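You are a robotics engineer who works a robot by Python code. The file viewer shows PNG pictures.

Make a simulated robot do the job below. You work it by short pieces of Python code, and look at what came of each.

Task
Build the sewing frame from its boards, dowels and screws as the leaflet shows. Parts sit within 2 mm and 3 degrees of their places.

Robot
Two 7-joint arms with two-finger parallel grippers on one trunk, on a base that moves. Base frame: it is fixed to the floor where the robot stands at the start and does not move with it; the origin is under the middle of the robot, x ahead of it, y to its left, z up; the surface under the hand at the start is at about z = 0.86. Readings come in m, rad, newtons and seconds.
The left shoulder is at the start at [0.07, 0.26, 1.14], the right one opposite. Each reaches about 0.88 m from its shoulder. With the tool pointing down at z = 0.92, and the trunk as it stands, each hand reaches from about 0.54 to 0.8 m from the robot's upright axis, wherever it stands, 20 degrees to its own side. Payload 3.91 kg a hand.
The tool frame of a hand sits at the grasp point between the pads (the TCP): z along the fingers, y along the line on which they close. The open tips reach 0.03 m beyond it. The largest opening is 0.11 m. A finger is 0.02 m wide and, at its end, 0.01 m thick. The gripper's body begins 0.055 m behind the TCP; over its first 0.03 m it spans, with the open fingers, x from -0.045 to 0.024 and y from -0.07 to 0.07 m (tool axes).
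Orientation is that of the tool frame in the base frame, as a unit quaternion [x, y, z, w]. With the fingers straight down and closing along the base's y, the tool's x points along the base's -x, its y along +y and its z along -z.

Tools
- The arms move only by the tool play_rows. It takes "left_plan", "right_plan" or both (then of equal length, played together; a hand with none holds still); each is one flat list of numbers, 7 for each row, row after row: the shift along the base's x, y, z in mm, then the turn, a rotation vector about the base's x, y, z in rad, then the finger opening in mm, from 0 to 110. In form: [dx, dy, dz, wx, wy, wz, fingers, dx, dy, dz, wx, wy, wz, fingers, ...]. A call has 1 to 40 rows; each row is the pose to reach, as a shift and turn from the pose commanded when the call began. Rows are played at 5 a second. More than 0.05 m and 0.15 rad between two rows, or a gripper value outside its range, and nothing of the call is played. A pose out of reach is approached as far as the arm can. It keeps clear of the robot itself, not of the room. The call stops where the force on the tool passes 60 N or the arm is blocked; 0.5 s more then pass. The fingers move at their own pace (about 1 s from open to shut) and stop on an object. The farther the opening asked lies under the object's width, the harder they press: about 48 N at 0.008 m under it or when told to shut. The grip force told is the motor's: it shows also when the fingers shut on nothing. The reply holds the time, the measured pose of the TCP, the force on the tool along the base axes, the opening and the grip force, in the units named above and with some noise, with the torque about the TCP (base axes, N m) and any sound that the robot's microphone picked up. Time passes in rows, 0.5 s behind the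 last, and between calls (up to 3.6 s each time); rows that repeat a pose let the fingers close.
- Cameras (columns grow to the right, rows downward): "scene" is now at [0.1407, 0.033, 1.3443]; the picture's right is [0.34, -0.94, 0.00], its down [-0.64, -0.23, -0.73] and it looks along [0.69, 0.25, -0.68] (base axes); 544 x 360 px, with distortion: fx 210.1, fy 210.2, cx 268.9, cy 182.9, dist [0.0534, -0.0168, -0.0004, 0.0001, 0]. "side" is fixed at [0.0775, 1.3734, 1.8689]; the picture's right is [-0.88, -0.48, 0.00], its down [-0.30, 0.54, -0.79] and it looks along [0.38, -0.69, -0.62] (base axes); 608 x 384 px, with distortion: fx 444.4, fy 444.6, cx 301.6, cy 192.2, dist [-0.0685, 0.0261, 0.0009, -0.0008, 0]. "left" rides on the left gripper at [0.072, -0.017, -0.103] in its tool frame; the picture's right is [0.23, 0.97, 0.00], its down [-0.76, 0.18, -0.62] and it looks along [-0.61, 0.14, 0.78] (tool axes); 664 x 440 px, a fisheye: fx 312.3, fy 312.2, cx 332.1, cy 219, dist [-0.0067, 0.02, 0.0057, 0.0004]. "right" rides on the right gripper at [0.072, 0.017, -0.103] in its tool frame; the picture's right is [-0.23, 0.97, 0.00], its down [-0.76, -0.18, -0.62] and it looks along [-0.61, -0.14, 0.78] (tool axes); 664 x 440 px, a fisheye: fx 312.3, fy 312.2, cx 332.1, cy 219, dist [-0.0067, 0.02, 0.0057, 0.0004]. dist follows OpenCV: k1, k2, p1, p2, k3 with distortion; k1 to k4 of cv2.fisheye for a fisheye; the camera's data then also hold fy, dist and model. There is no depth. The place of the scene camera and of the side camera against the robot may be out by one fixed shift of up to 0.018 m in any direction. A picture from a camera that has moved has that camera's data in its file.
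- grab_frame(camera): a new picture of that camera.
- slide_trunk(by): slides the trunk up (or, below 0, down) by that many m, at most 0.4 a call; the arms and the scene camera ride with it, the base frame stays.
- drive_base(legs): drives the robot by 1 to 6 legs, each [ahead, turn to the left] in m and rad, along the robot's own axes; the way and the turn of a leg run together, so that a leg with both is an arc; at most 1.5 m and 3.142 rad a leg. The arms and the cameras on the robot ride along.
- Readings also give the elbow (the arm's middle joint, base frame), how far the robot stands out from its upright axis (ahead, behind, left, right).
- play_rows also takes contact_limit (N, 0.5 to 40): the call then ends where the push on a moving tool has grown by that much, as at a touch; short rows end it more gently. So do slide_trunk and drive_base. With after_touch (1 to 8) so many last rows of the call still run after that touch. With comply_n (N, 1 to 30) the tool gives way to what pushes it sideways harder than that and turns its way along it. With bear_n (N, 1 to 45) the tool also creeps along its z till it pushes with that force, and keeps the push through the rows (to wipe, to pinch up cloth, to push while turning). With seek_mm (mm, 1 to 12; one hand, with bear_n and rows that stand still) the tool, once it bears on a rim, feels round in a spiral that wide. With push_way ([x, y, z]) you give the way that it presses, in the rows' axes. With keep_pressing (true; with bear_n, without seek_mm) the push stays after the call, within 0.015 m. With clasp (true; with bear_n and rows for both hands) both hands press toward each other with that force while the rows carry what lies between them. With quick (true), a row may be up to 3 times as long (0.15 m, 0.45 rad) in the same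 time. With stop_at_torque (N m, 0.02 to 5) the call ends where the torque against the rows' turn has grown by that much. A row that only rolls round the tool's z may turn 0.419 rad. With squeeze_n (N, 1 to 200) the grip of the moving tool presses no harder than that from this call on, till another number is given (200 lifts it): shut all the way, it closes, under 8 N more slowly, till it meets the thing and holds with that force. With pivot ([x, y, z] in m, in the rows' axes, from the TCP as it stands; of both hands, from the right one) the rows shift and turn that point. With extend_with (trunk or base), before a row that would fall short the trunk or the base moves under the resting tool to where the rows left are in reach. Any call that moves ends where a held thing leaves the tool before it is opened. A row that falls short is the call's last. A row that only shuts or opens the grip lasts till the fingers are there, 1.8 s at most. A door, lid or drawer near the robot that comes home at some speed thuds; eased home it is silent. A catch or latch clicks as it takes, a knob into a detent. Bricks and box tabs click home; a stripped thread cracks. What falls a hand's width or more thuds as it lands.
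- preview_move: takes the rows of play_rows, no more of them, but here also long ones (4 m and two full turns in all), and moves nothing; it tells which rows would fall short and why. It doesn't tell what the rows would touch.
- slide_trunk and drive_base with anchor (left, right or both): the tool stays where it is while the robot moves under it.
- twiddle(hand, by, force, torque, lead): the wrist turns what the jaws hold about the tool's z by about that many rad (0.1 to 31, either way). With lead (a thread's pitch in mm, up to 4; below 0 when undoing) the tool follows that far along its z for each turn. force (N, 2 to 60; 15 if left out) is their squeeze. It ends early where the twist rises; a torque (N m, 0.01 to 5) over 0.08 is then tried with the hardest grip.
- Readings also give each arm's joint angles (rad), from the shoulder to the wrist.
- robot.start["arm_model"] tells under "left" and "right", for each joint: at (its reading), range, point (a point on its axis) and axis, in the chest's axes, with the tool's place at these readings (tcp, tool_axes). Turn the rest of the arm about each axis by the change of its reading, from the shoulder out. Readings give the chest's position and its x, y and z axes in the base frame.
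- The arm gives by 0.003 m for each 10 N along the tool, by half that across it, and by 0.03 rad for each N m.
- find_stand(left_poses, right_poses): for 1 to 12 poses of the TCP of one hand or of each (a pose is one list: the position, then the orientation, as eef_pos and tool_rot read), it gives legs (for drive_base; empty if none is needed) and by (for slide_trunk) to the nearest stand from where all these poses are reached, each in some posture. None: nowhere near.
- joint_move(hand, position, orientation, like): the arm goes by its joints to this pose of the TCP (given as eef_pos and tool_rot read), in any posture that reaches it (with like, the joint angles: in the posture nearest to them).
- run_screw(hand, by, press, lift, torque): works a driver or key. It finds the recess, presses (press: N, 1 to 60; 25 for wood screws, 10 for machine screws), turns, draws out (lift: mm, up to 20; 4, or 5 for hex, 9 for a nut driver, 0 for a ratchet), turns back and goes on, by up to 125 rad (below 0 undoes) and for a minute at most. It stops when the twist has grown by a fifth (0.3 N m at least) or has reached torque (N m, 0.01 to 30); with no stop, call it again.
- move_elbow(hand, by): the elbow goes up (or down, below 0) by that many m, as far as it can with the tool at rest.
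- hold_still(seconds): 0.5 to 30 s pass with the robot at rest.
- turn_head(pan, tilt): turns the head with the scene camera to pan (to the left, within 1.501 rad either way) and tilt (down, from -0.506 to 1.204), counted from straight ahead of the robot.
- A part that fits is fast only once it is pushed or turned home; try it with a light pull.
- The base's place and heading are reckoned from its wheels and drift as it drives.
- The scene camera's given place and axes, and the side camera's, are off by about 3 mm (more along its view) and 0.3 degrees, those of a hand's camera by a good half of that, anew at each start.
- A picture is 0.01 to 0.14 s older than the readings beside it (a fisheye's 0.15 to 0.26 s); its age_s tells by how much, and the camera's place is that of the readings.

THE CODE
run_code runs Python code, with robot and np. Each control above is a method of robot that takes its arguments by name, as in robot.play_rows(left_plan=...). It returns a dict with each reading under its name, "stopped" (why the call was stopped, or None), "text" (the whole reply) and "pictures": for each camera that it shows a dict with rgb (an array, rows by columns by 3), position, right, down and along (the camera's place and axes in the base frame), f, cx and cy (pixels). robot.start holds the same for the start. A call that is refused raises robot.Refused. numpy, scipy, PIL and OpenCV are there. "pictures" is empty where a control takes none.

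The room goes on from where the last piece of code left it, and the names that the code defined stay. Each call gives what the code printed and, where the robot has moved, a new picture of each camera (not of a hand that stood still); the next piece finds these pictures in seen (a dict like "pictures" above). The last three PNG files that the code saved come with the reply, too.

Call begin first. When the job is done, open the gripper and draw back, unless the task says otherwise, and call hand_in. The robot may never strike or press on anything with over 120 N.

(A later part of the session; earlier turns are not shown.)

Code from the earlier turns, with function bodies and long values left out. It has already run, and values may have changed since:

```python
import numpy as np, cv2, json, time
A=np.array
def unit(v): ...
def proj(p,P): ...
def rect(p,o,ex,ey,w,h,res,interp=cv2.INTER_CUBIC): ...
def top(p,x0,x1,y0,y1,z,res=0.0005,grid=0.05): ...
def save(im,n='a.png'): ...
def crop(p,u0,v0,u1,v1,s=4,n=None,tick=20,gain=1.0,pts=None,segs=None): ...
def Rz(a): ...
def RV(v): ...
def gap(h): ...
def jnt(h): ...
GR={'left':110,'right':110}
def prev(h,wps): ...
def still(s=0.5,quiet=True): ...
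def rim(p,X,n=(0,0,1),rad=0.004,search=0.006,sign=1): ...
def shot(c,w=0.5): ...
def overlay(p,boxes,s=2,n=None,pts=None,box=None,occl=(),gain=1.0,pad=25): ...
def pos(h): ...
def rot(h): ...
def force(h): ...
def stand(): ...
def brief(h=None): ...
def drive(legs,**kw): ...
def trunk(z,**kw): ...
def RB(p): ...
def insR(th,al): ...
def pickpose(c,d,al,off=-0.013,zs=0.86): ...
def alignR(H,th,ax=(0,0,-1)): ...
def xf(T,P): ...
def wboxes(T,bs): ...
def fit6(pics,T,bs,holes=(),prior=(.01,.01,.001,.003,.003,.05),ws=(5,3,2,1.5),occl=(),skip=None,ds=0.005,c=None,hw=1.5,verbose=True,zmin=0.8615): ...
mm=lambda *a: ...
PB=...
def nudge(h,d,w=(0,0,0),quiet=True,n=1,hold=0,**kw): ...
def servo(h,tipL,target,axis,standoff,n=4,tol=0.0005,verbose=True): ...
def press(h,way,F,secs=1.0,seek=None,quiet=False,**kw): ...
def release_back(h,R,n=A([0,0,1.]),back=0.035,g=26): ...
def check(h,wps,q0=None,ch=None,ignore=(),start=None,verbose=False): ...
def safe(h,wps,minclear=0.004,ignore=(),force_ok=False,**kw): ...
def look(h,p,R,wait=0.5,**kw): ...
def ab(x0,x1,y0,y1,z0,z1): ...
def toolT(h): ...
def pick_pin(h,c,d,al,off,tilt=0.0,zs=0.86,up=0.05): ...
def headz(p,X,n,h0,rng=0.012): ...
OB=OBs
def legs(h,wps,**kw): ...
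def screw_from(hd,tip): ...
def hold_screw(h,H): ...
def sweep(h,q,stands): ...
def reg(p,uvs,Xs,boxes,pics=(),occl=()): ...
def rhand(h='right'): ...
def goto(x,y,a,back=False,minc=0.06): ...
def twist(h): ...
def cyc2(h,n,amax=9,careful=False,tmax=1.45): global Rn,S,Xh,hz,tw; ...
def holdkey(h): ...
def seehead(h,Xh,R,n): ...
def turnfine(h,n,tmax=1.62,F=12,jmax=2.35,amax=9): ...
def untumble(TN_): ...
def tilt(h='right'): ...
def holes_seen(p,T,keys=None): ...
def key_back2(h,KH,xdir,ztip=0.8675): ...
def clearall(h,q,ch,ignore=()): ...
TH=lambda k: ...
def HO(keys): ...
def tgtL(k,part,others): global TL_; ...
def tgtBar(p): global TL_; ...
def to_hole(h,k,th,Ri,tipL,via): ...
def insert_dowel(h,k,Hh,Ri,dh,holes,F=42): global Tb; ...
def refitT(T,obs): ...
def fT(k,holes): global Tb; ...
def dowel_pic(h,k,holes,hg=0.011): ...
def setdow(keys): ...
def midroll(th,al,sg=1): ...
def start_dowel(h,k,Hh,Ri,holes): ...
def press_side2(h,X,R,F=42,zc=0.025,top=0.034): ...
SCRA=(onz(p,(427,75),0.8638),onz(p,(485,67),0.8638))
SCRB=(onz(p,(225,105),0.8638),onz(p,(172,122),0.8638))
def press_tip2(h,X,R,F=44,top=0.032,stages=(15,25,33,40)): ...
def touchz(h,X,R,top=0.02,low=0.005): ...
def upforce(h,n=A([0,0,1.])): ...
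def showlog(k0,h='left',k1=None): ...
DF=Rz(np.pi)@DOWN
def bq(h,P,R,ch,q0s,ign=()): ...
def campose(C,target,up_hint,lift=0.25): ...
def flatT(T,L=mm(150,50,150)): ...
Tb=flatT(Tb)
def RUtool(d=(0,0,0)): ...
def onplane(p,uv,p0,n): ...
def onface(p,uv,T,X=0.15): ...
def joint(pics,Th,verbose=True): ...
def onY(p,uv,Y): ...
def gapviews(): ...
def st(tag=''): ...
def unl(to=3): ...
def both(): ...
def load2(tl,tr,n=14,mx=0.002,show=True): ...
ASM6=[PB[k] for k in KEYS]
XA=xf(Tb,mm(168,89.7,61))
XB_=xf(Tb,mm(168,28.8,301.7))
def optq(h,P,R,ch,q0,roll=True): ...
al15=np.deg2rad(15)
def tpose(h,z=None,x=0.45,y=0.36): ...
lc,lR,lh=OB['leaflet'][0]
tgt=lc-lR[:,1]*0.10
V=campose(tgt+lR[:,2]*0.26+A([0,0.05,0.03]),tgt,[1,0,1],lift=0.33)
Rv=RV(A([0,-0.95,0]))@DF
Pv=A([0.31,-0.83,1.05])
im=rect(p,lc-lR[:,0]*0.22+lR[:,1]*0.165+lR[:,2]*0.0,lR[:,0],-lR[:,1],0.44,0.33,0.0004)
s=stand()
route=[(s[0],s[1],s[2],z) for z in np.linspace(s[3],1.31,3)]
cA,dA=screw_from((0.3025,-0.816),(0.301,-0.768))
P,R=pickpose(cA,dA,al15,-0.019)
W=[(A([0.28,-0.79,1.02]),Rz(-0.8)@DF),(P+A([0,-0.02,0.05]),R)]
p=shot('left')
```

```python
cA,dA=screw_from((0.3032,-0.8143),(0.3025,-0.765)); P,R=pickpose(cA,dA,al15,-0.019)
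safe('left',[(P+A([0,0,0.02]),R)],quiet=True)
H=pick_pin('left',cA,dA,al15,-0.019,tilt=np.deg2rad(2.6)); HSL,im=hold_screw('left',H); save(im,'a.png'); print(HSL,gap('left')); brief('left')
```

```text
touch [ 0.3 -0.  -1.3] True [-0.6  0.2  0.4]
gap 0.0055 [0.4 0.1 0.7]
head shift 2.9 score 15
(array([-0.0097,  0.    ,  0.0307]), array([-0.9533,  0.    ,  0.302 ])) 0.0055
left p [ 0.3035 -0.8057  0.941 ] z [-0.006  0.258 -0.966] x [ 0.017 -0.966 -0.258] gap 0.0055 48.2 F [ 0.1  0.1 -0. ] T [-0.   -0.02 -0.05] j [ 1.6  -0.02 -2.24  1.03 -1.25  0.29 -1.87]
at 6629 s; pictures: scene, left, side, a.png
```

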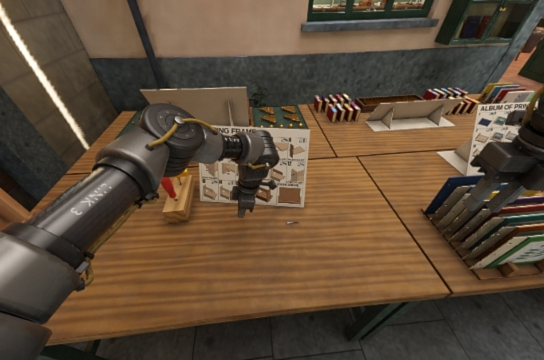

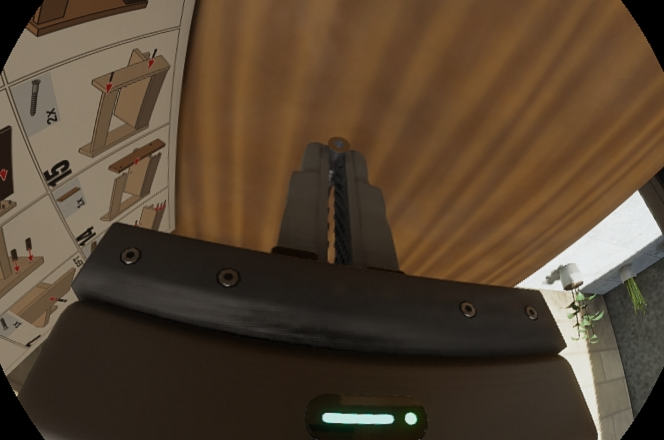

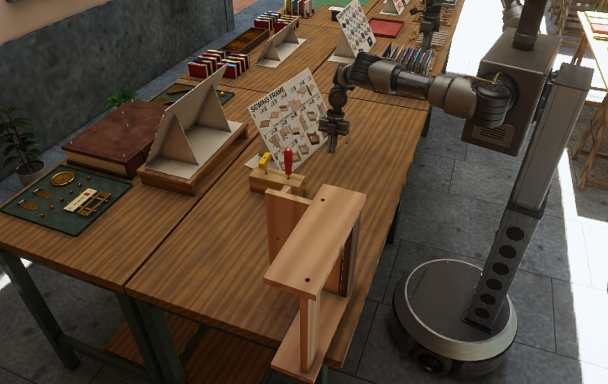

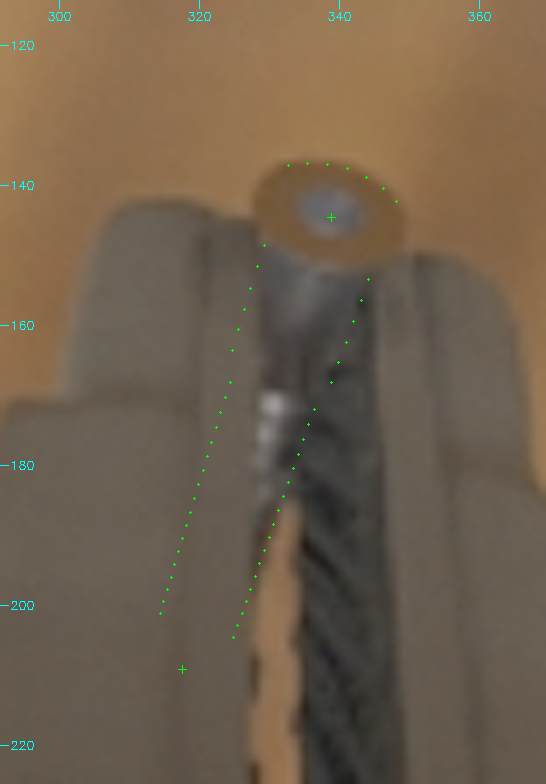

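```python
GR['left']=0
RL_=rot('left')
legs('left',[(A([0.25,-0.78,1.05]),RL_),(A([0.10,-0.62,1.26]),Rz(0.5)@RL_)]); brief('left')
s=stand(); route=[(s[0],s[1],a,s[3]) for a in np.linspace(s[2],0.17,6)]; sw=sweep('left',A(jnt('left')),route),sweep('right',A(jnt('right')),route); print(sw); assert min(sw[0][0],sw[1][0])>0.06
drive([[0,0.17-s[2]]])
cB,dB=screw_from((0.2885,-0.965),(0.287,-1.014)); P,R=pickpose(cB,dB,al15,-0.019)
W=[(A([0.22,-1.02,1.10]),Rz(0.6)@DF),(P+A([0,0.02,0.055]),R)]; print(check('right',W),prev('right',W))
legs('right',W,g=24); p=shot('right'); brief('right')
save(top(p,0.255,0.315,-1.035,-0.945,0.8638,res=0.0001,grid=0.01),'a.png')
```

```text
left p [ 0.0994 -0.6184  1.2598] z [-0.124  0.222 -0.967] x [ 0.479 -0.84  -0.255] gap 0.0055 48.1 F [-0.4  0.3 -0.4] T [ 0.02 -0.01  0.02] j [ 2.58  0.58 -2.21  2.26 -1.32  0.77 -1.04]
((0.222, 'body', 'RU', array([-0.31, -0.85,  0.17,  1.31])), (0.183, 'body', 'rack', array([-0.31, -0.85, -0.18,  1.31])))
stand [-0.3141 -0.852   0.176   1.3124] None
{'clear': 0.061, 'part': 'body', 'what': 'leaflet', 'err': 0.0, 'elbow': 1.356, 'q': array([ 1.75,  0.05, -2.48,  1.35, -0.99,  0.34, -1.66]), 'tight': []} every row is in reach
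right p [ 0.2872 -0.9513  0.9475] z [-0.01  -0.259 -0.966] x [ 0.03   0.965 -0.259] gap 0.0241 0.0 F [-0.  -0.3  0.1] T [-0.01 -0.02  0.01] j [ 1.67  0.12 -2.27  1.3  -1.19  0.22 -1.76]
at 6641 s; pictures: scene, right, left, side, a.png
```

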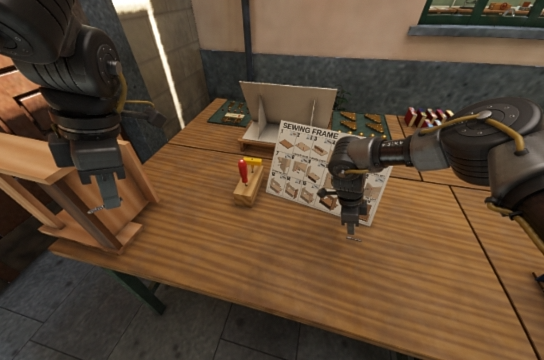

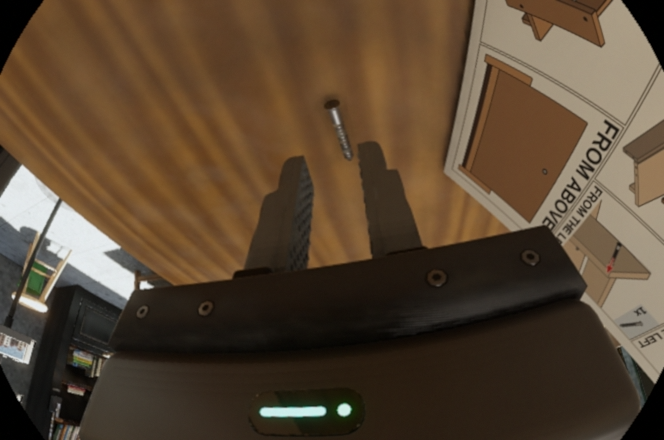

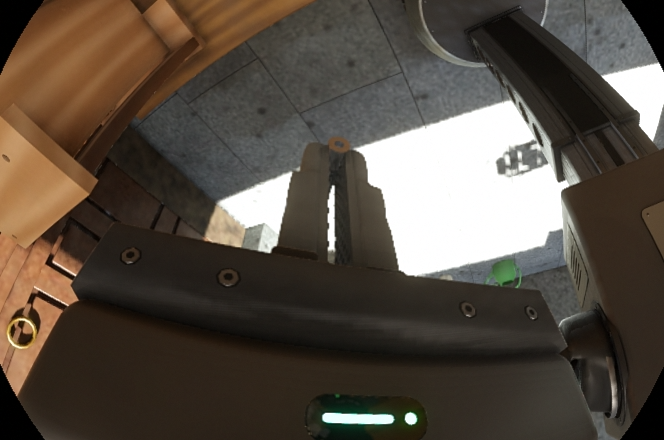

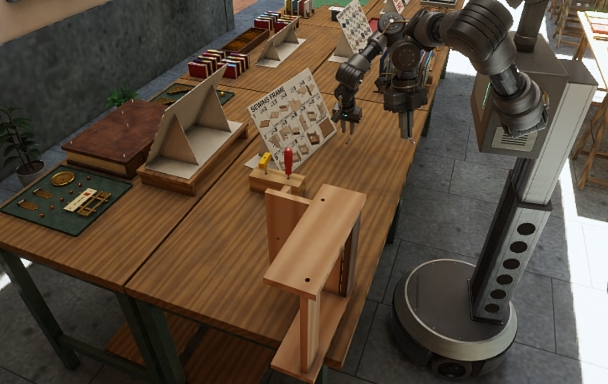

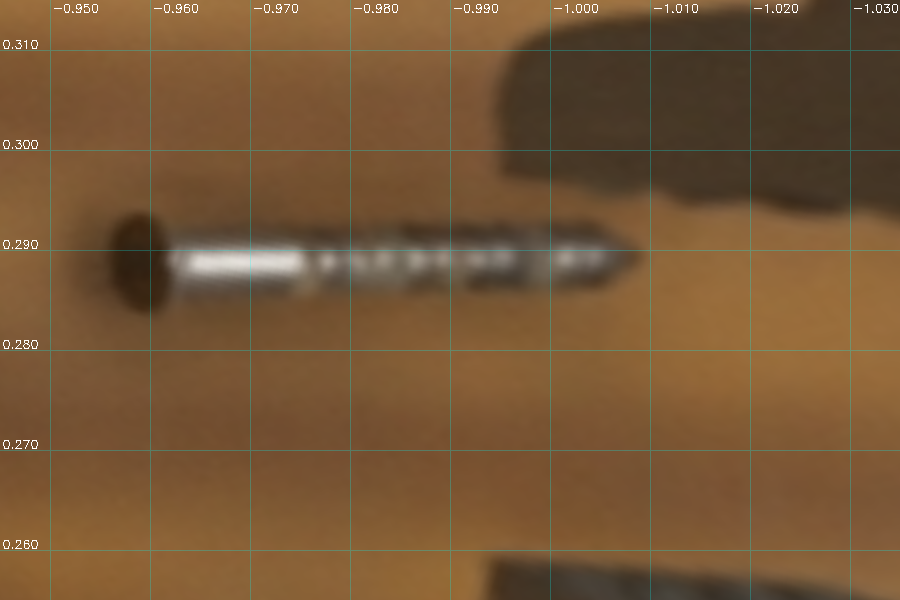

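```python
cB,dB=screw_from((0.2888,-0.9586),(0.2894,-1.0085)); P,R=pickpose(cB,dB,al15,-0.019)
safe('right',[(P+A([0,0,0.02]),R)],quiet=True)
H=pick_pin('right',cB,dB,al15,-0.019,tilt=np.deg2rad(2.6)); HSR,im=hold_screw('right',H); save(im,'a.png'); print(HSR,gap('right')); brief('right')
```

```text
touch [ 1.2 -1.  -2. ] True [ 0.6 -0.4  0.2]
gap 0.0054 [-0.3 -0.1  0.7]
head shift 2.9 score 23
(array([-0.0087,  0.    ,  0.0297]), array([-0.9516,  0.    ,  0.3073])) 0.0054
right p [ 0.2901 -0.9657  0.9409] z [ 0.    -0.262 -0.965] x [-0.006  0.965 -0.262] gap 0.0054 47.7 F [-0.1  0.2 -0.4] T [-0.01  0.03 -0.02] j [ 1.65  0.16 -2.24  1.31 -1.21  0.18 -1.83]
at 6651 s; pictures: scene, right, side, a.png
```

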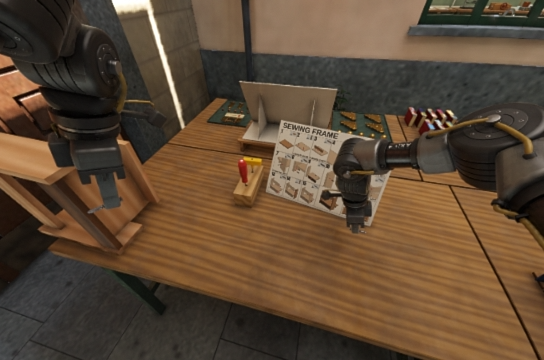

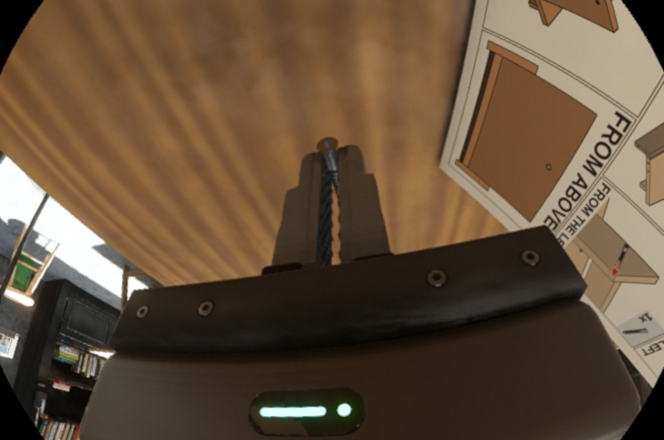

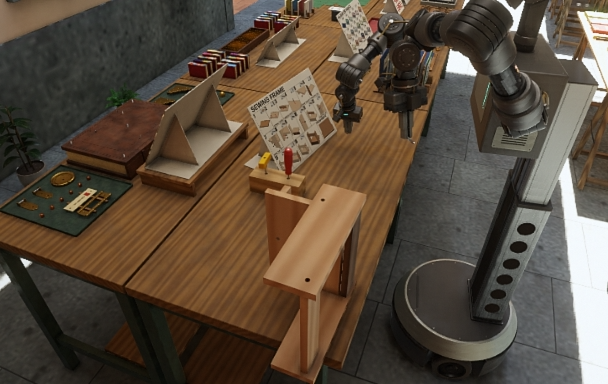

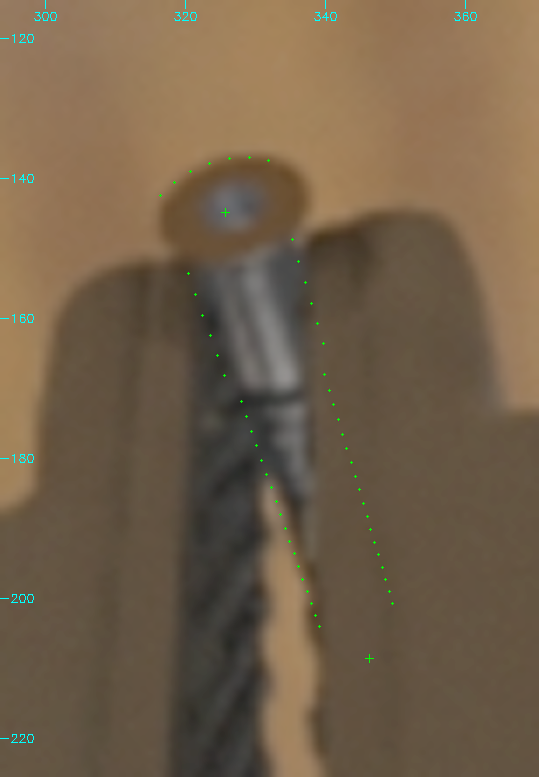

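```python
GR['right']=0; RR_=rot('right')
legs('right',[(A([0.25,-0.98,1.05]),RR_),(RB([0.46,-0.33,1.25]),Rz(-0.5)@RR_)])
trunk(1.42); print(pos('left'),pos('right'))
s=stand(); route=[(s[0]-t*np.cos(s[2]),s[1]-t*np.sin(s[2]),s[2],s[3]) for t in np.linspace(0,0.33,6)]; print(sweep('left',A(jnt('left')),route),sweep('right',A(jnt('right')),route))
drive([[-0.33,0]])
goto(-0.64,-0.175,-0.1,minc=0.07)
s=stand(); d_=(-0.44-s[0])/np.cos(s[2]); route=[(s[0]+t*np.cos(s[2]),s[1]+t*np.sin(s[2]),s[2],s[3]) for t in np.linspace(0,d_+0.04,6)]
sw=sweep('left',A(jnt('left')),route),sweep('right',A(jnt('right')),route); print(sw); assert min(sw[0][0],sw[1][0])>0.06
drive([[d_,0]]); brief('left'); brief('right')
```

```text
stand [-0.3129 -0.8511  0.1756  1.4207] None
[-0.0062 -0.4879  1.3685] [ 0.1966 -1.0946  1.3586]
(0.297, 'body', 'RU', array([-0.31, -0.85,  0.18,  1.42])) (0.346, 'body', 'leaflet', array([-0.31, -0.85,  0.18,  1.42]))
stand [-0.637  -0.9078  0.1711  1.4215] None
[[0.0, 1.4], [0.73, 0.0], [0.0, -1.67]] ((0.309, 'body', 'RU', array([-0.64, -0.18, -0.1 ,  1.42])), (0.218, 'body', 'RU', array([-0.64, -0.18,  0.46,  1.42])))
stand [-0.671  -0.1845 -0.1172  1.4209] None
((0.224, 'body', 'RU', array([-0.4 , -0.22, -0.12,  1.42])), (0.349, 'camera', 'RU', array([-0.51, -0.2 , -0.12,  1.42])))
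stand [-0.4405 -0.2113 -0.1174  1.4212] None
left p [-0.0417  0.0469  1.3704] z [-0.142  0.213 -0.967] x [ 0.532 -0.807 -0.256] gap 0.0055 48.0 F [-0.2 -0.6 -0.7] T [0.   0.01 0.03] j [ 2.58  0.58 -2.21  2.26 -1.33  0.77 -1.04]
right p [-0.0228 -0.5913  1.3594] z [-0.187 -0.186 -0.965] x [ 0.676  0.688 -0.264] gap 0.0054 48.1 F [ 0.5 -0.   0.1] T [-0.   -0.01 -0.01] j [ 2.49  0.45 -2.42  1.88 -1.32  0.73 -1.42]
at 6673 s; pictures: scene, right, left, side
```

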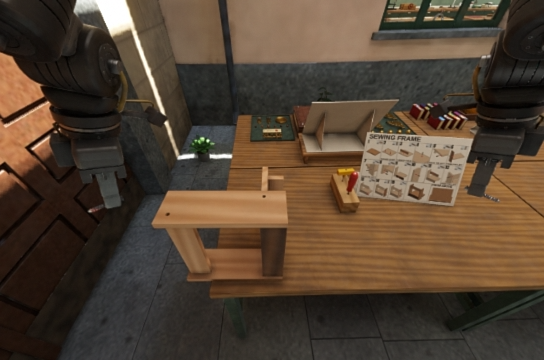

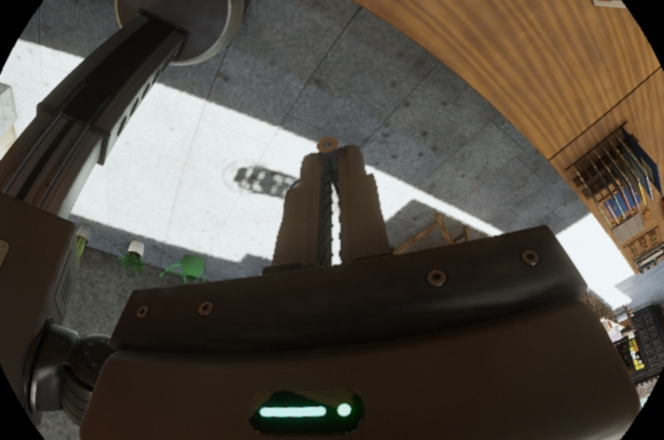

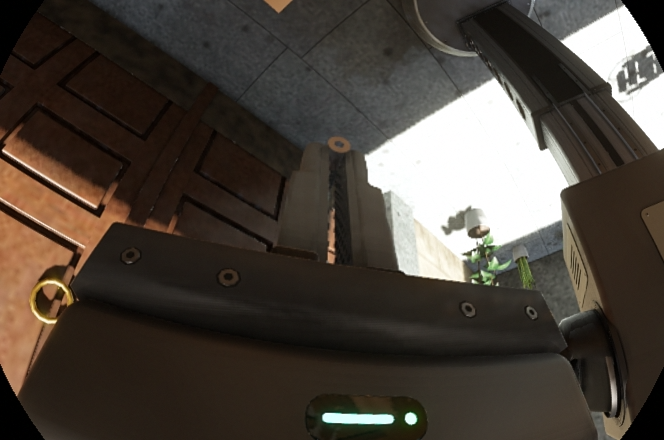

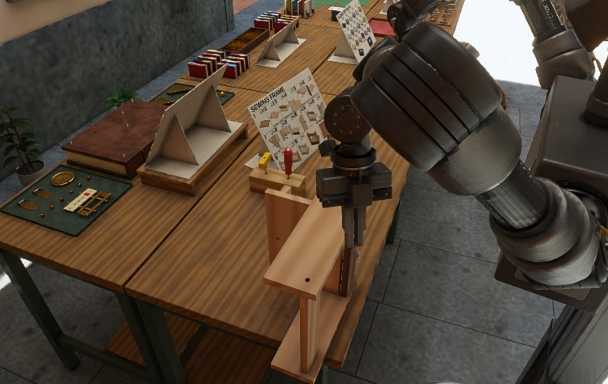

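```python
tipR=HSR[0]+HSR[1]*0.025; tipL=HSL[0]+HSL[1]*0.025
RA_=alignR(HSR,1.45); dh=unit(RA_[:,2]*A([1,1,0])); PA_=XA-RA_@tipR
W=[(A([0.06,-0.48,1.34]),insR(1.2,np.deg2rad(55))),(PA_-dh*0.09+A([0,0,0.10]),RA_)]
print(check('right',W),prev('right',W)); legs('right',W); brief('right')
p=shot('right'); save(overlay(p,wboxes(Tb,ASM6)+OB['table'],s=2,box=(0,0,664,300),pts=[XA,XB_]),'a.png')
```

```text
{'clear': 0.166, 'part': 'body', 'what': 'RU', 'err': 0.0, 'elbow': 1.469, 'q': array([ 1.75,  0.63, -1.89,  1.75, -0.06,  0.47, -1.61]), 'tight': []} every row is in reach
right p [ 0.1123 -0.3007  1.3352] z [ 0.111  0.944 -0.311] x [0.039 0.309 0.95 ] gap 0.0054 48.0 F [-0.7  0.1 -0.1] T [-0.03  0.01  0.  ] j [ 1.71  0.63 -1.82  1.74 -0.13  0.47 -1.64]
at 6678 s; pictures: scene, right, side, a.png
```

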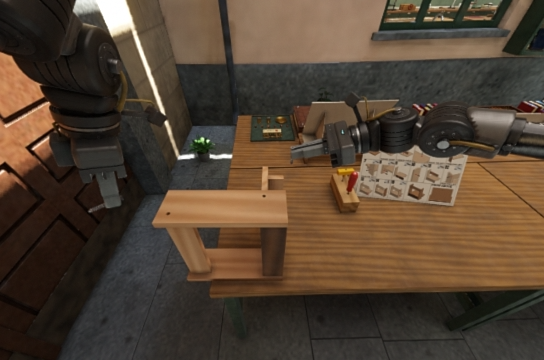

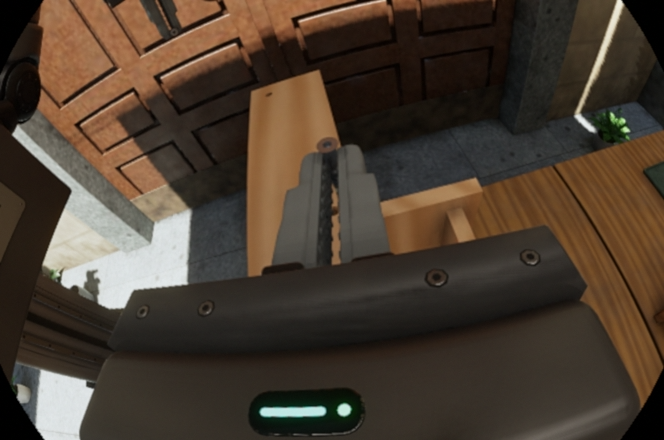

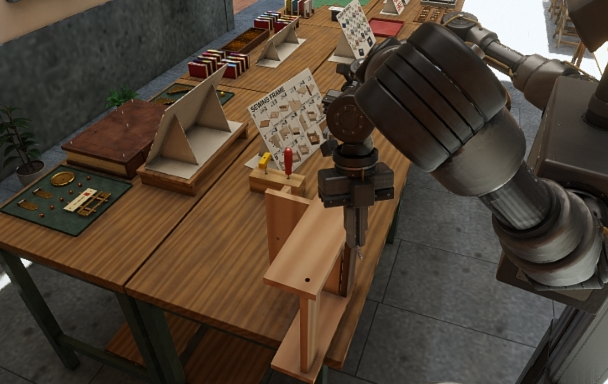

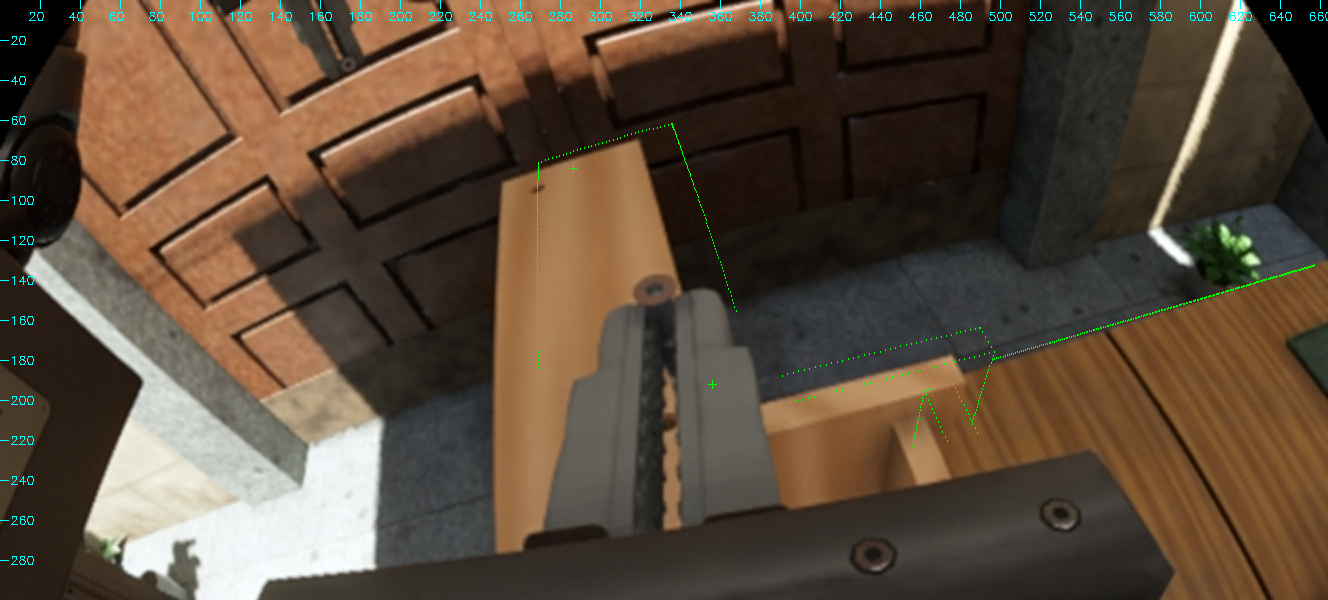

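```python
reg(p,[(250.5,91),(319.5,70),(475.5,178),(268.5,94)],[xf(Tb,mm(168,0,330)),xf(Tb,mm(168,112,330)),xf(Tb,mm(150,242,70)),XB_],wboxes(Tb,ASM6),occl=rhand('right'))
save(overlay(p,wboxes(Tb,ASM6)+OB['table'],s=2,box=(150,0,664,300),pts=[XA,XB_]),'a.png')
W=[(PA_-dh*0.05+A([0,0,0.02]),RA_)]; print(check('right',W),check('right',W+[(PA_+A([0,0,0.01]),RA_),(PA_-A([0,0,0.022]),RA_)],ignore=()))
```

```text
coarse [-28.7 -13.7   0. ] 0.52
n [164] med 0.17 in 0.66
[ 0.0002 -0.0025  0.007 ]
stand [-0.4153 -0.1872 -0.1336  1.4196]
{'clear': 0.086, 'part': 'body', 'what': 'RU', 'err': 0.0, 'elbow': 1.412, 'q': array([ 1.58,  0.59, -1.88,  1.77, -0.06,  0.38, -1.76]), 'tight': []} {'clear': 0.023, 'part': 'body', 'what': 'RU', 'err': 0.0, 'elbow': 1.381, 'q': array([ 1.49,  0.46, -1.89,  1.68, -0.02,  0.31, -1.8 ]), 'tight': []}
at 6678 s; pictures: a.png
```

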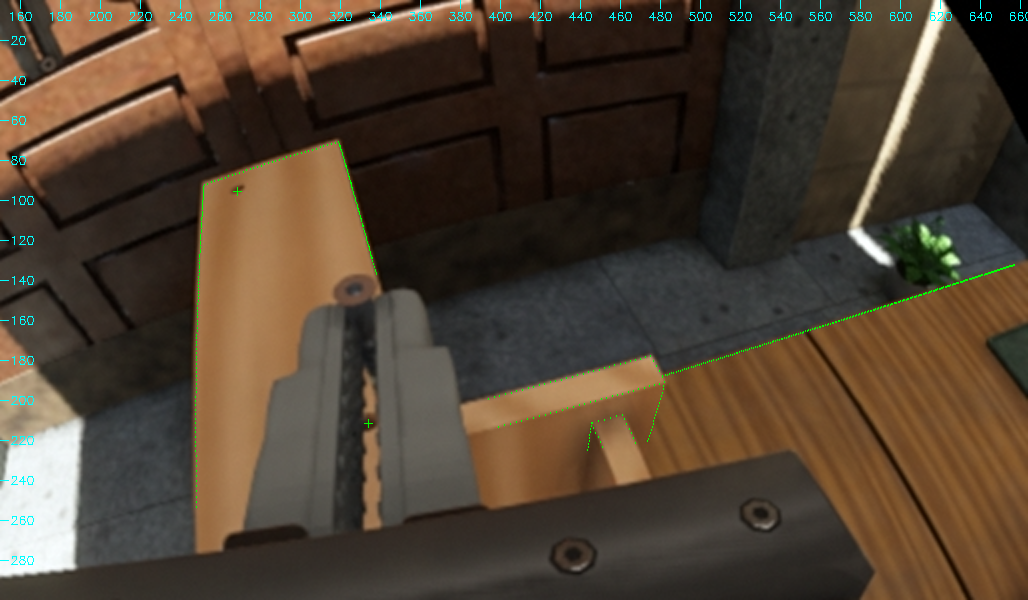

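```python
RUHo=[(mm(168,89.7,61),A([1.,0,0]),0.0052),(mm(168,28.8,301.7),A([1.,0,0]),0.0052)]
p=look('right',PA_-dh*0.07+A([0,0,0.012]),RA_)
T1=fit6([p],Tb,[PB['RU'],PB['base']],RUHo,c=XA,prior=(.004,.004,.002,.006,.006,.02),occl=rhand('right'),ws=(5,3,2,1.5))
X1=xf(T1,RUHo[0][0]); m=rim(p,X1,rad=0.0052,search=0.004); print(np.round((X1-XA)*1000,1),np.round((m[1]-X1)*1000,1),m[2],m[3])
save(overlay(p,wboxes(T1,[PB['RU'],PB['base']]),s=4,box=(210,0,480,240),pts=[X1,m[1]],occl=rhand()),'a.png')
```

```text
fit n [246] med 0.11 in 0.98 d [ 0.5 -1.3  1.6] [ 0.02  0.14 -0.1 ]
[ 0.5 -1.3  1.6] [-0.5  0.1  0. ] 0.010748348922302656 0.567120670393631
at 6680 s; pictures: scene, right, side, a.png
```

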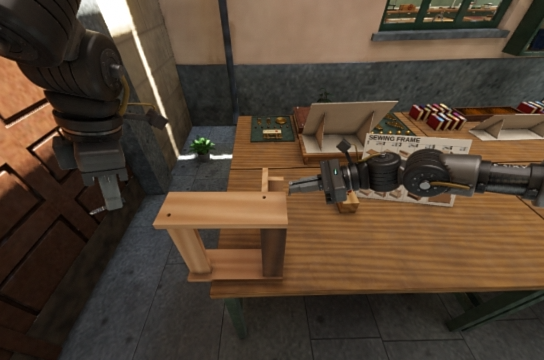

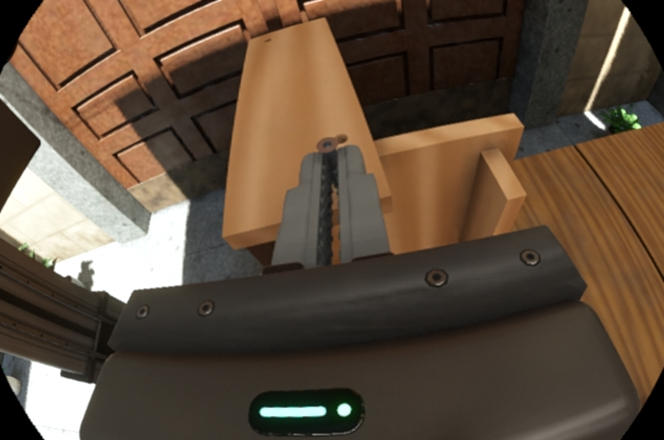

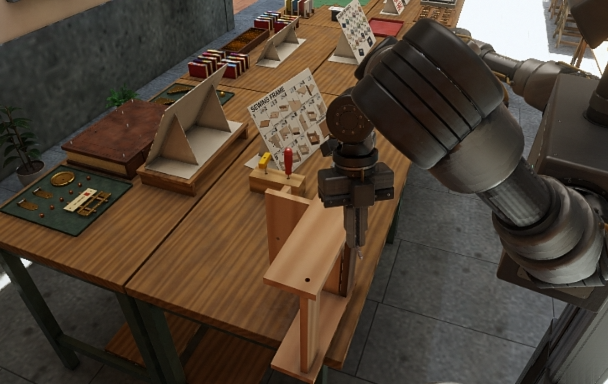

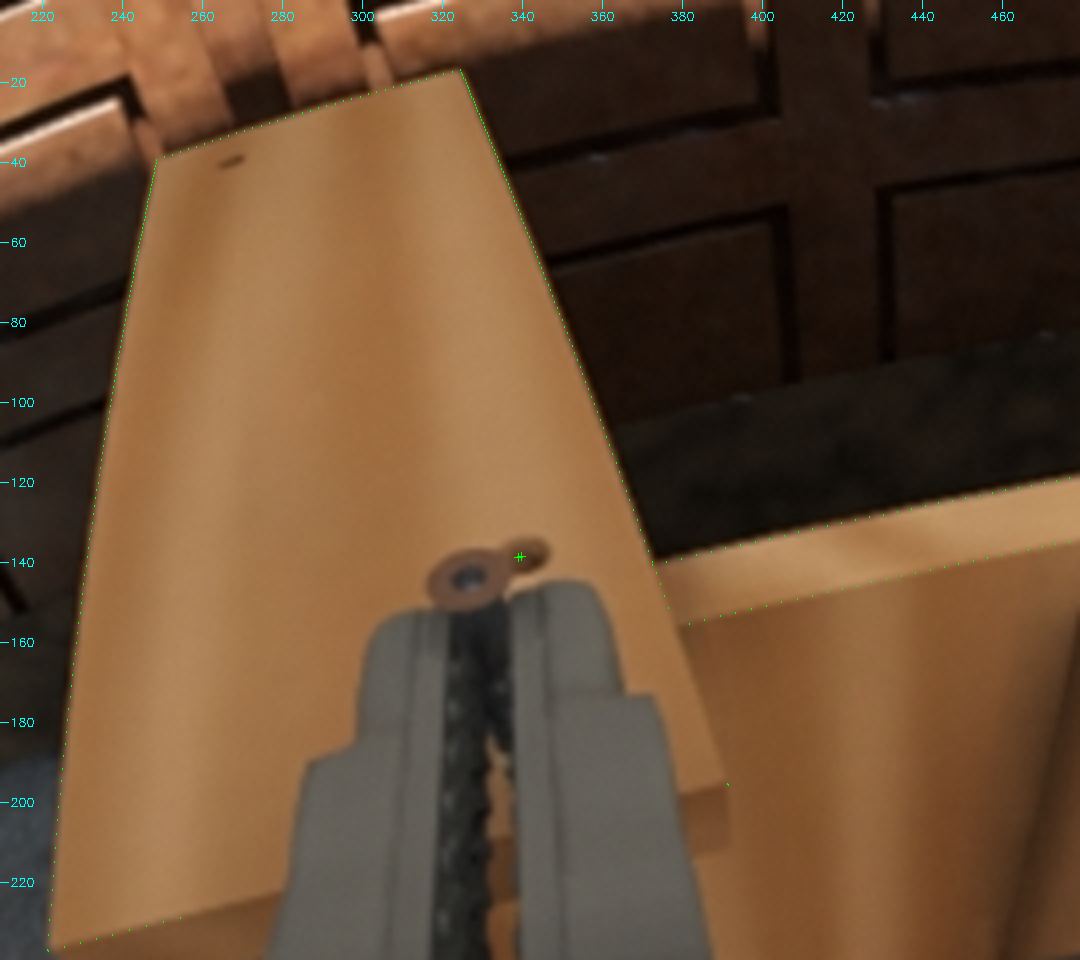

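```python
def tgtRU(L,h):
    def f(p):
        global T1
        T1=fit6([p],T1,[PB['RU'],PB['base']],(),c=xf(T1,L),prior=(.003,.003,.001,.005,.005,.02),occl=rhand(h),ws=(4,2.5,1.5)); return xf(T1,L)
    return f
def insert_screw(h,tip,R,L):
    X=xf(T1,L); safe(h,[(X-R@tip+A([0,0,0.010]),R)],quiet=True,step=0.015)
    p,X,e=servo(h,tip,tgtRU(L,h),[0,0,-1],0.005,n=3,tol=0.0006)
    for i in range(3):
        r=nudge(h,[0,0,-0.028 if i==0 else -0.005],n=20 if i==0 else 7,contact_limit=3.0); still(0.5); t_=xf(toolT(h),tip)-X; print(np.round(t_*1000,1),np.round(force(h),1),bool(r['stopped']))
        if t_[2]<-0.0205 or force(h)[2]>3 or t_[2]>-0.004: break
    return X
XAi=insert_screw('right',tipR,RA_,RUHo[0][0])
```

```text
fit n [172] med 0.09 in 1.00 d [-0.1 -0.3  0.3] [ 0.12 -0.04 -0.  ]
  err [-0.21 -0.44 -5.96]
fit n [181] med 0.10 in 0.99 d [ 0.3  0.2 -0.6] [-0.01  0.03  0.  ]
  err [0.54 0.04 0.29]
[-0.1 -0.6 -6.6] [-0.6  1.  -0. ] True
[ -0.9  -1.  -10.3] [-0.2  2.3  0.7] False
[ -0.6  -0.7 -16.2] [-0.   1.6  1.1] False
at 6691 s; pictures: scene, right, side
```

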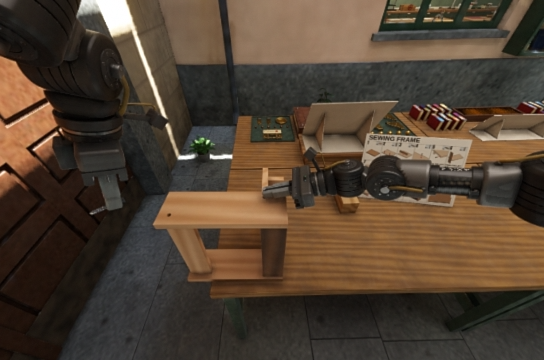

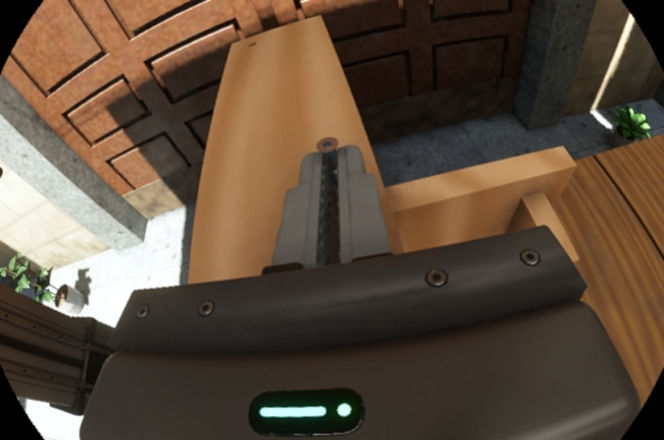

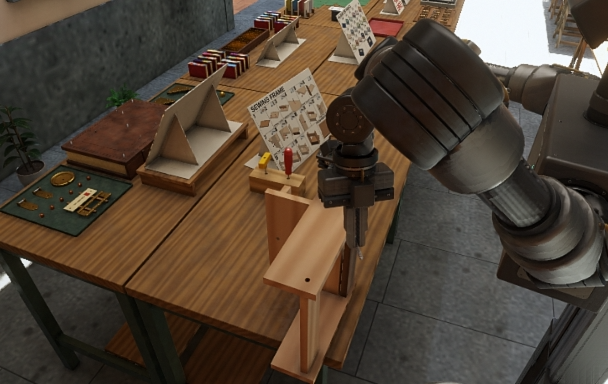

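```python
def finish_screw(h,tip,X):
    for i in range(3):
        still(0.5); f=A(force(h)); nudge(h,np.r_[np.clip(f[:2]*0.0004,-0.0008,0.0008),0],n=2)
        r=nudge(h,[0,0,-0.006],n=8,contact_limit=3.0); still(0.5); t_=xf(toolT(h),tip)-X; print(np.round(t_*1000,1),np.round(force(h),1),bool(r['stopped']))
        if t_[2]<-0.0200 or force(h)[2]>3: break
    press(h,[0,0,-1],6,secs=1.2); still(0.5); print(np.round((xf(toolT(h),tip)-X)*1000,1))
finish_screw('right',tipR,XAi)
assert (xf(toolT('right'),tipR)-XAi)[2]<-0.019
release_back('right',rot('right'),back=0.04,g=24)
p=shot('right'); X=tgtRU(RUHo[0][0],'right')(p); hz=headz(p,X,A([0,0,1.]),0.029,0.005); print(hz); uv=proj(p,X+A([0,0,0.029]))
crop(p,uv[0]-40,uv[1]-30,uv[0]+40,uv[1]+70,7,'a.png',pts=[uv,proj(p,X)]);
OB['screw']=[ab(X[0]-0.006,X[0]+0.006,X[1]-0.006,X[1]+0.006,1.194,1.225)]
```

```text
[ -1.4   0.4 -20.3] [-0.8 -0.   2.8] False
press moved [-0.2 -0.2 -0.2] F [ 0.1 -0.1  5.7] T [ 0.2  -0.04 -0.02] None
[ -1.4   0.4 -20.4]
fit n [204] med 0.08 in 0.99 d [-0.6  1.3  0.8] [-0.06  0.08  0.02]
(np.float64(0.029899999999999965), np.float32(40.341187))
at 6701 s; pictures: scene, right, side, a.png
```

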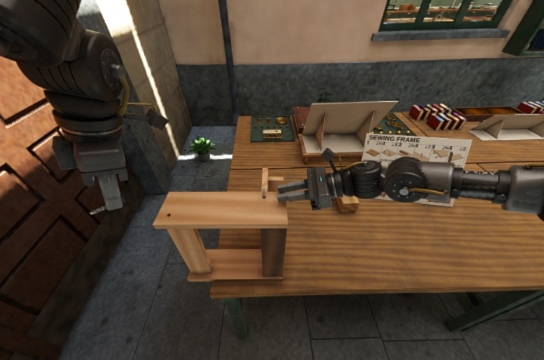

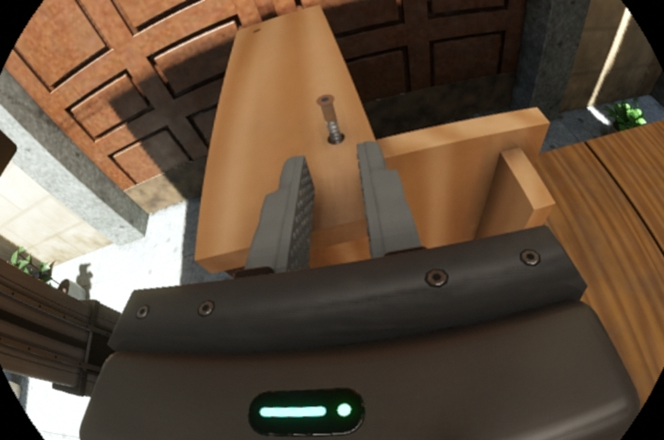

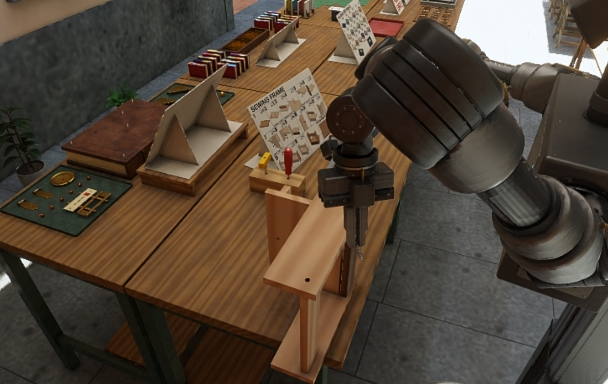

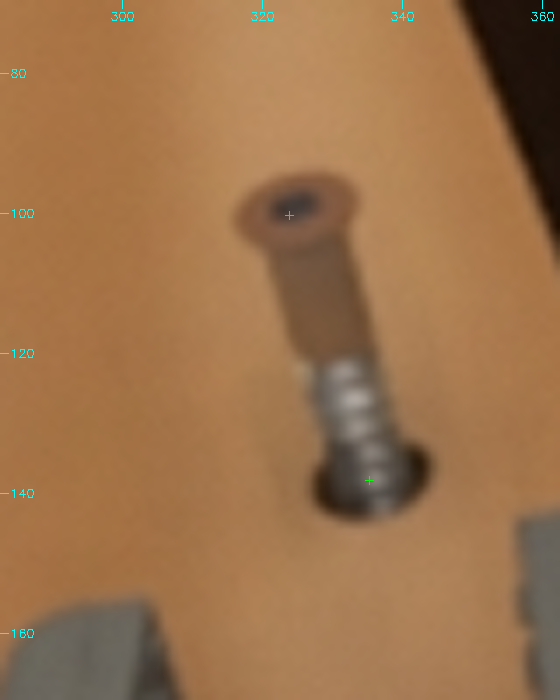

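```python
nudge('right',-dh*0.05+A([0,0,0.02]),n=4)
RB_=alignR(HSL,-1.45); dl_=unit(RB_[:,2]*A([1,1,0])); PB_=XB_-RB_@tipL
W=[(A([0.03,0.20,1.36]),insR(-1.15,np.deg2rad(55))),(PB_-dl_*0.08+A([0,0,0.05]),RB_),(PB_-dl_*0.075+A([0,0,0.012]),RB_)]
print(check('left',W),prev('left',W)); legs('left',W); brief('left')
p=shot('left'); T1=fit6([p],Tb,[PB['RU'],PB['base']],RUHo[1:],c=XB_,prior=(.004,.004,.002,.006,.006,.02),occl=rhand('left'),ws=(6,4,2,1.5))
X1=xf(T1,RUHo[1][0]); print(np.round((X1-XB_)*1000,1))
save(overlay(p,wboxes(T1,[PB['RU'],PB['base']]),s=4,box=(200,0,470,240),pts=[X1],occl=rhand('left')),'a.png')
```

```text
{'clear': 0.139, 'part': 'body', 'what': 'RU', 'err': 0.0, 'elbow': 1.395, 'q': array([ 2.27,  1.57, -2.56,  1.87, -0.36,  0.91, -2.14]), 'tight': [(3, 0.01), (5, 0.04)]} every row is in reach
left p [0.0611 0.1521 1.249 ] z [ 0.114 -0.945 -0.307] x [ 0.04  -0.305  0.952] gap 0.0055 47.7 F [-0.2 -0.7 -0.2] T [ 0.01  0.01 -0.03] j [ 2.19  1.56 -2.48  1.87 -0.36  0.9  -2.14]
fit n [284] med 0.10 in 0.98 d [ 0.7 -0.5  0.4] [-0.14  0.07 -0.38]
[ 0.7 -0.5  0.4]
at 6708 s; pictures: scene, right, left, side, a.png
```

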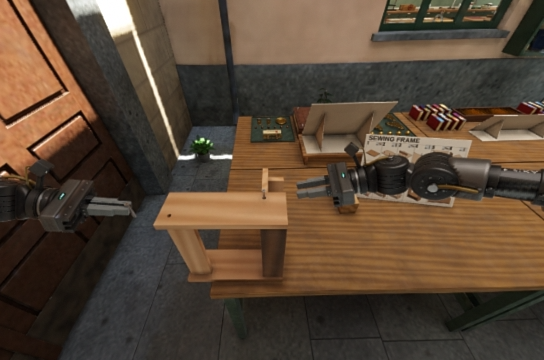

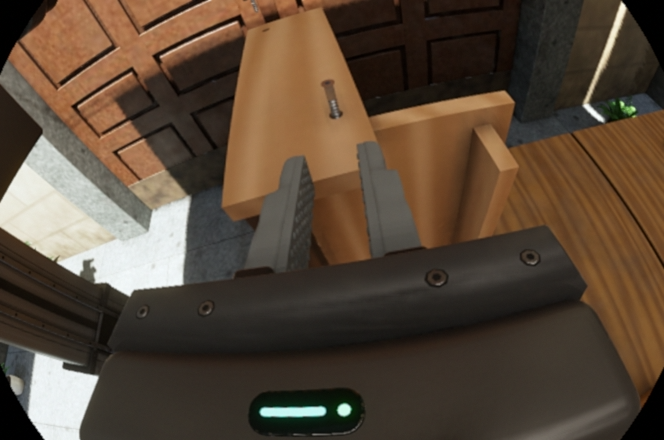

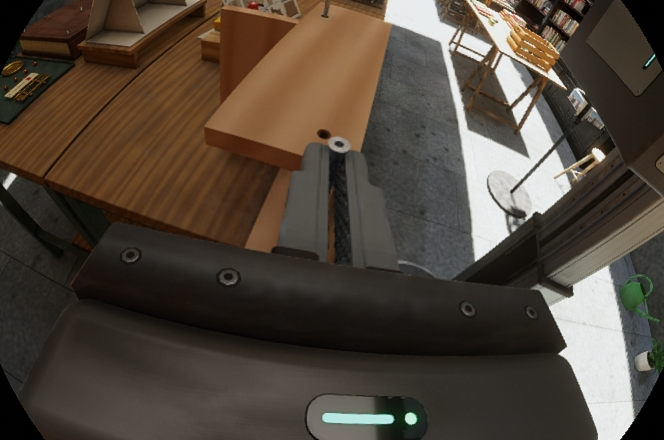

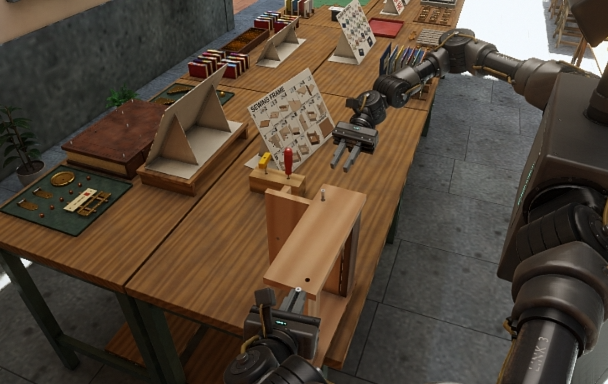

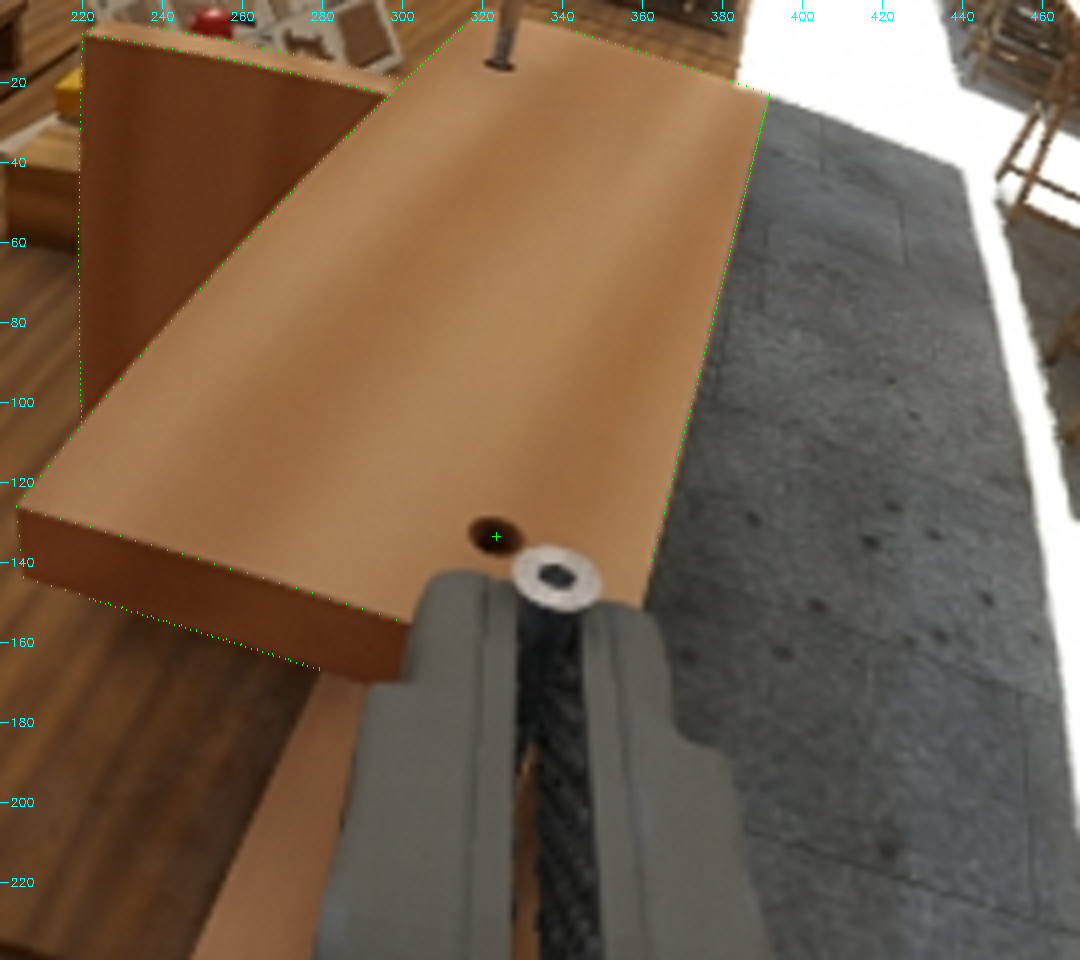

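```python
XBi=insert_screw('left',tipL,RB_,RUHo[1][0])
t_=(xf(toolT('left'),tipL)-XBi)[2]
if -0.0200<t_<-0.005: finish_screw('left',tipL,XBi)
elif t_<=-0.02: press('left',[0,0,-1],6,secs=1.2); still(0.5)
print(np.round((xf(toolT('left'),tipL)-XBi)*1000,1)); brief('left')
```

```text
fit n [225] med 0.08 in 0.98 d [-0.4 -0.3  0.3] [ 0.19 -0.02  0.14]
  err [ 0.59 -1.17 -4.91]
fit n [231] med 0.11 in 0.99 d [ 0.1 -0.  -0. ] [-0.17  0.09 -0.15]
  err [-0.61  0.02 -0.18]
fit n [229] med 0.07 in 0.98 d [0.6 0.9 0.1] [ 0.11 -0.02  0.02]
  err [-0.17 -0.8   0.23]
[-0.4 -0.8 -4.5] [ 0.1 -0.1 -0. ] True
[-0.2 -0.6 -4.8] [-0.1  1.8  0.4] True
[-0.1 -0.5 -5. ] [0.4 2.5 0.7] True
[ 0.5  0.8 -4.9] [-0.2  0.2  0. ] True
[ 0.4  0.7 -4.6] [-0.1  0.5 -0.2] True
[  0.2   1.  -11.5] [-0.  -0.2 -0.2] False
press moved [-0.2 -0.3 -8.6] F [-0.1  0.9  0.8] T [0.04 0.01 0.01] None
[ -0.    0.9 -20.2]
[ -0.    0.9 -20.2]
left p [0.0706 0.0809 1.218 ] z [ 0.111 -0.947 -0.301] x [ 0.034 -0.299  0.954] gap 0.0055 48.3 F [-0.7  1.5  2.8] T [ 0.05  0.01 -0.05] j [ 1.76  1.42 -2.21  1.97 -0.11  0.7  -2.05]
at 6731 s; pictures: scene, left, side
```

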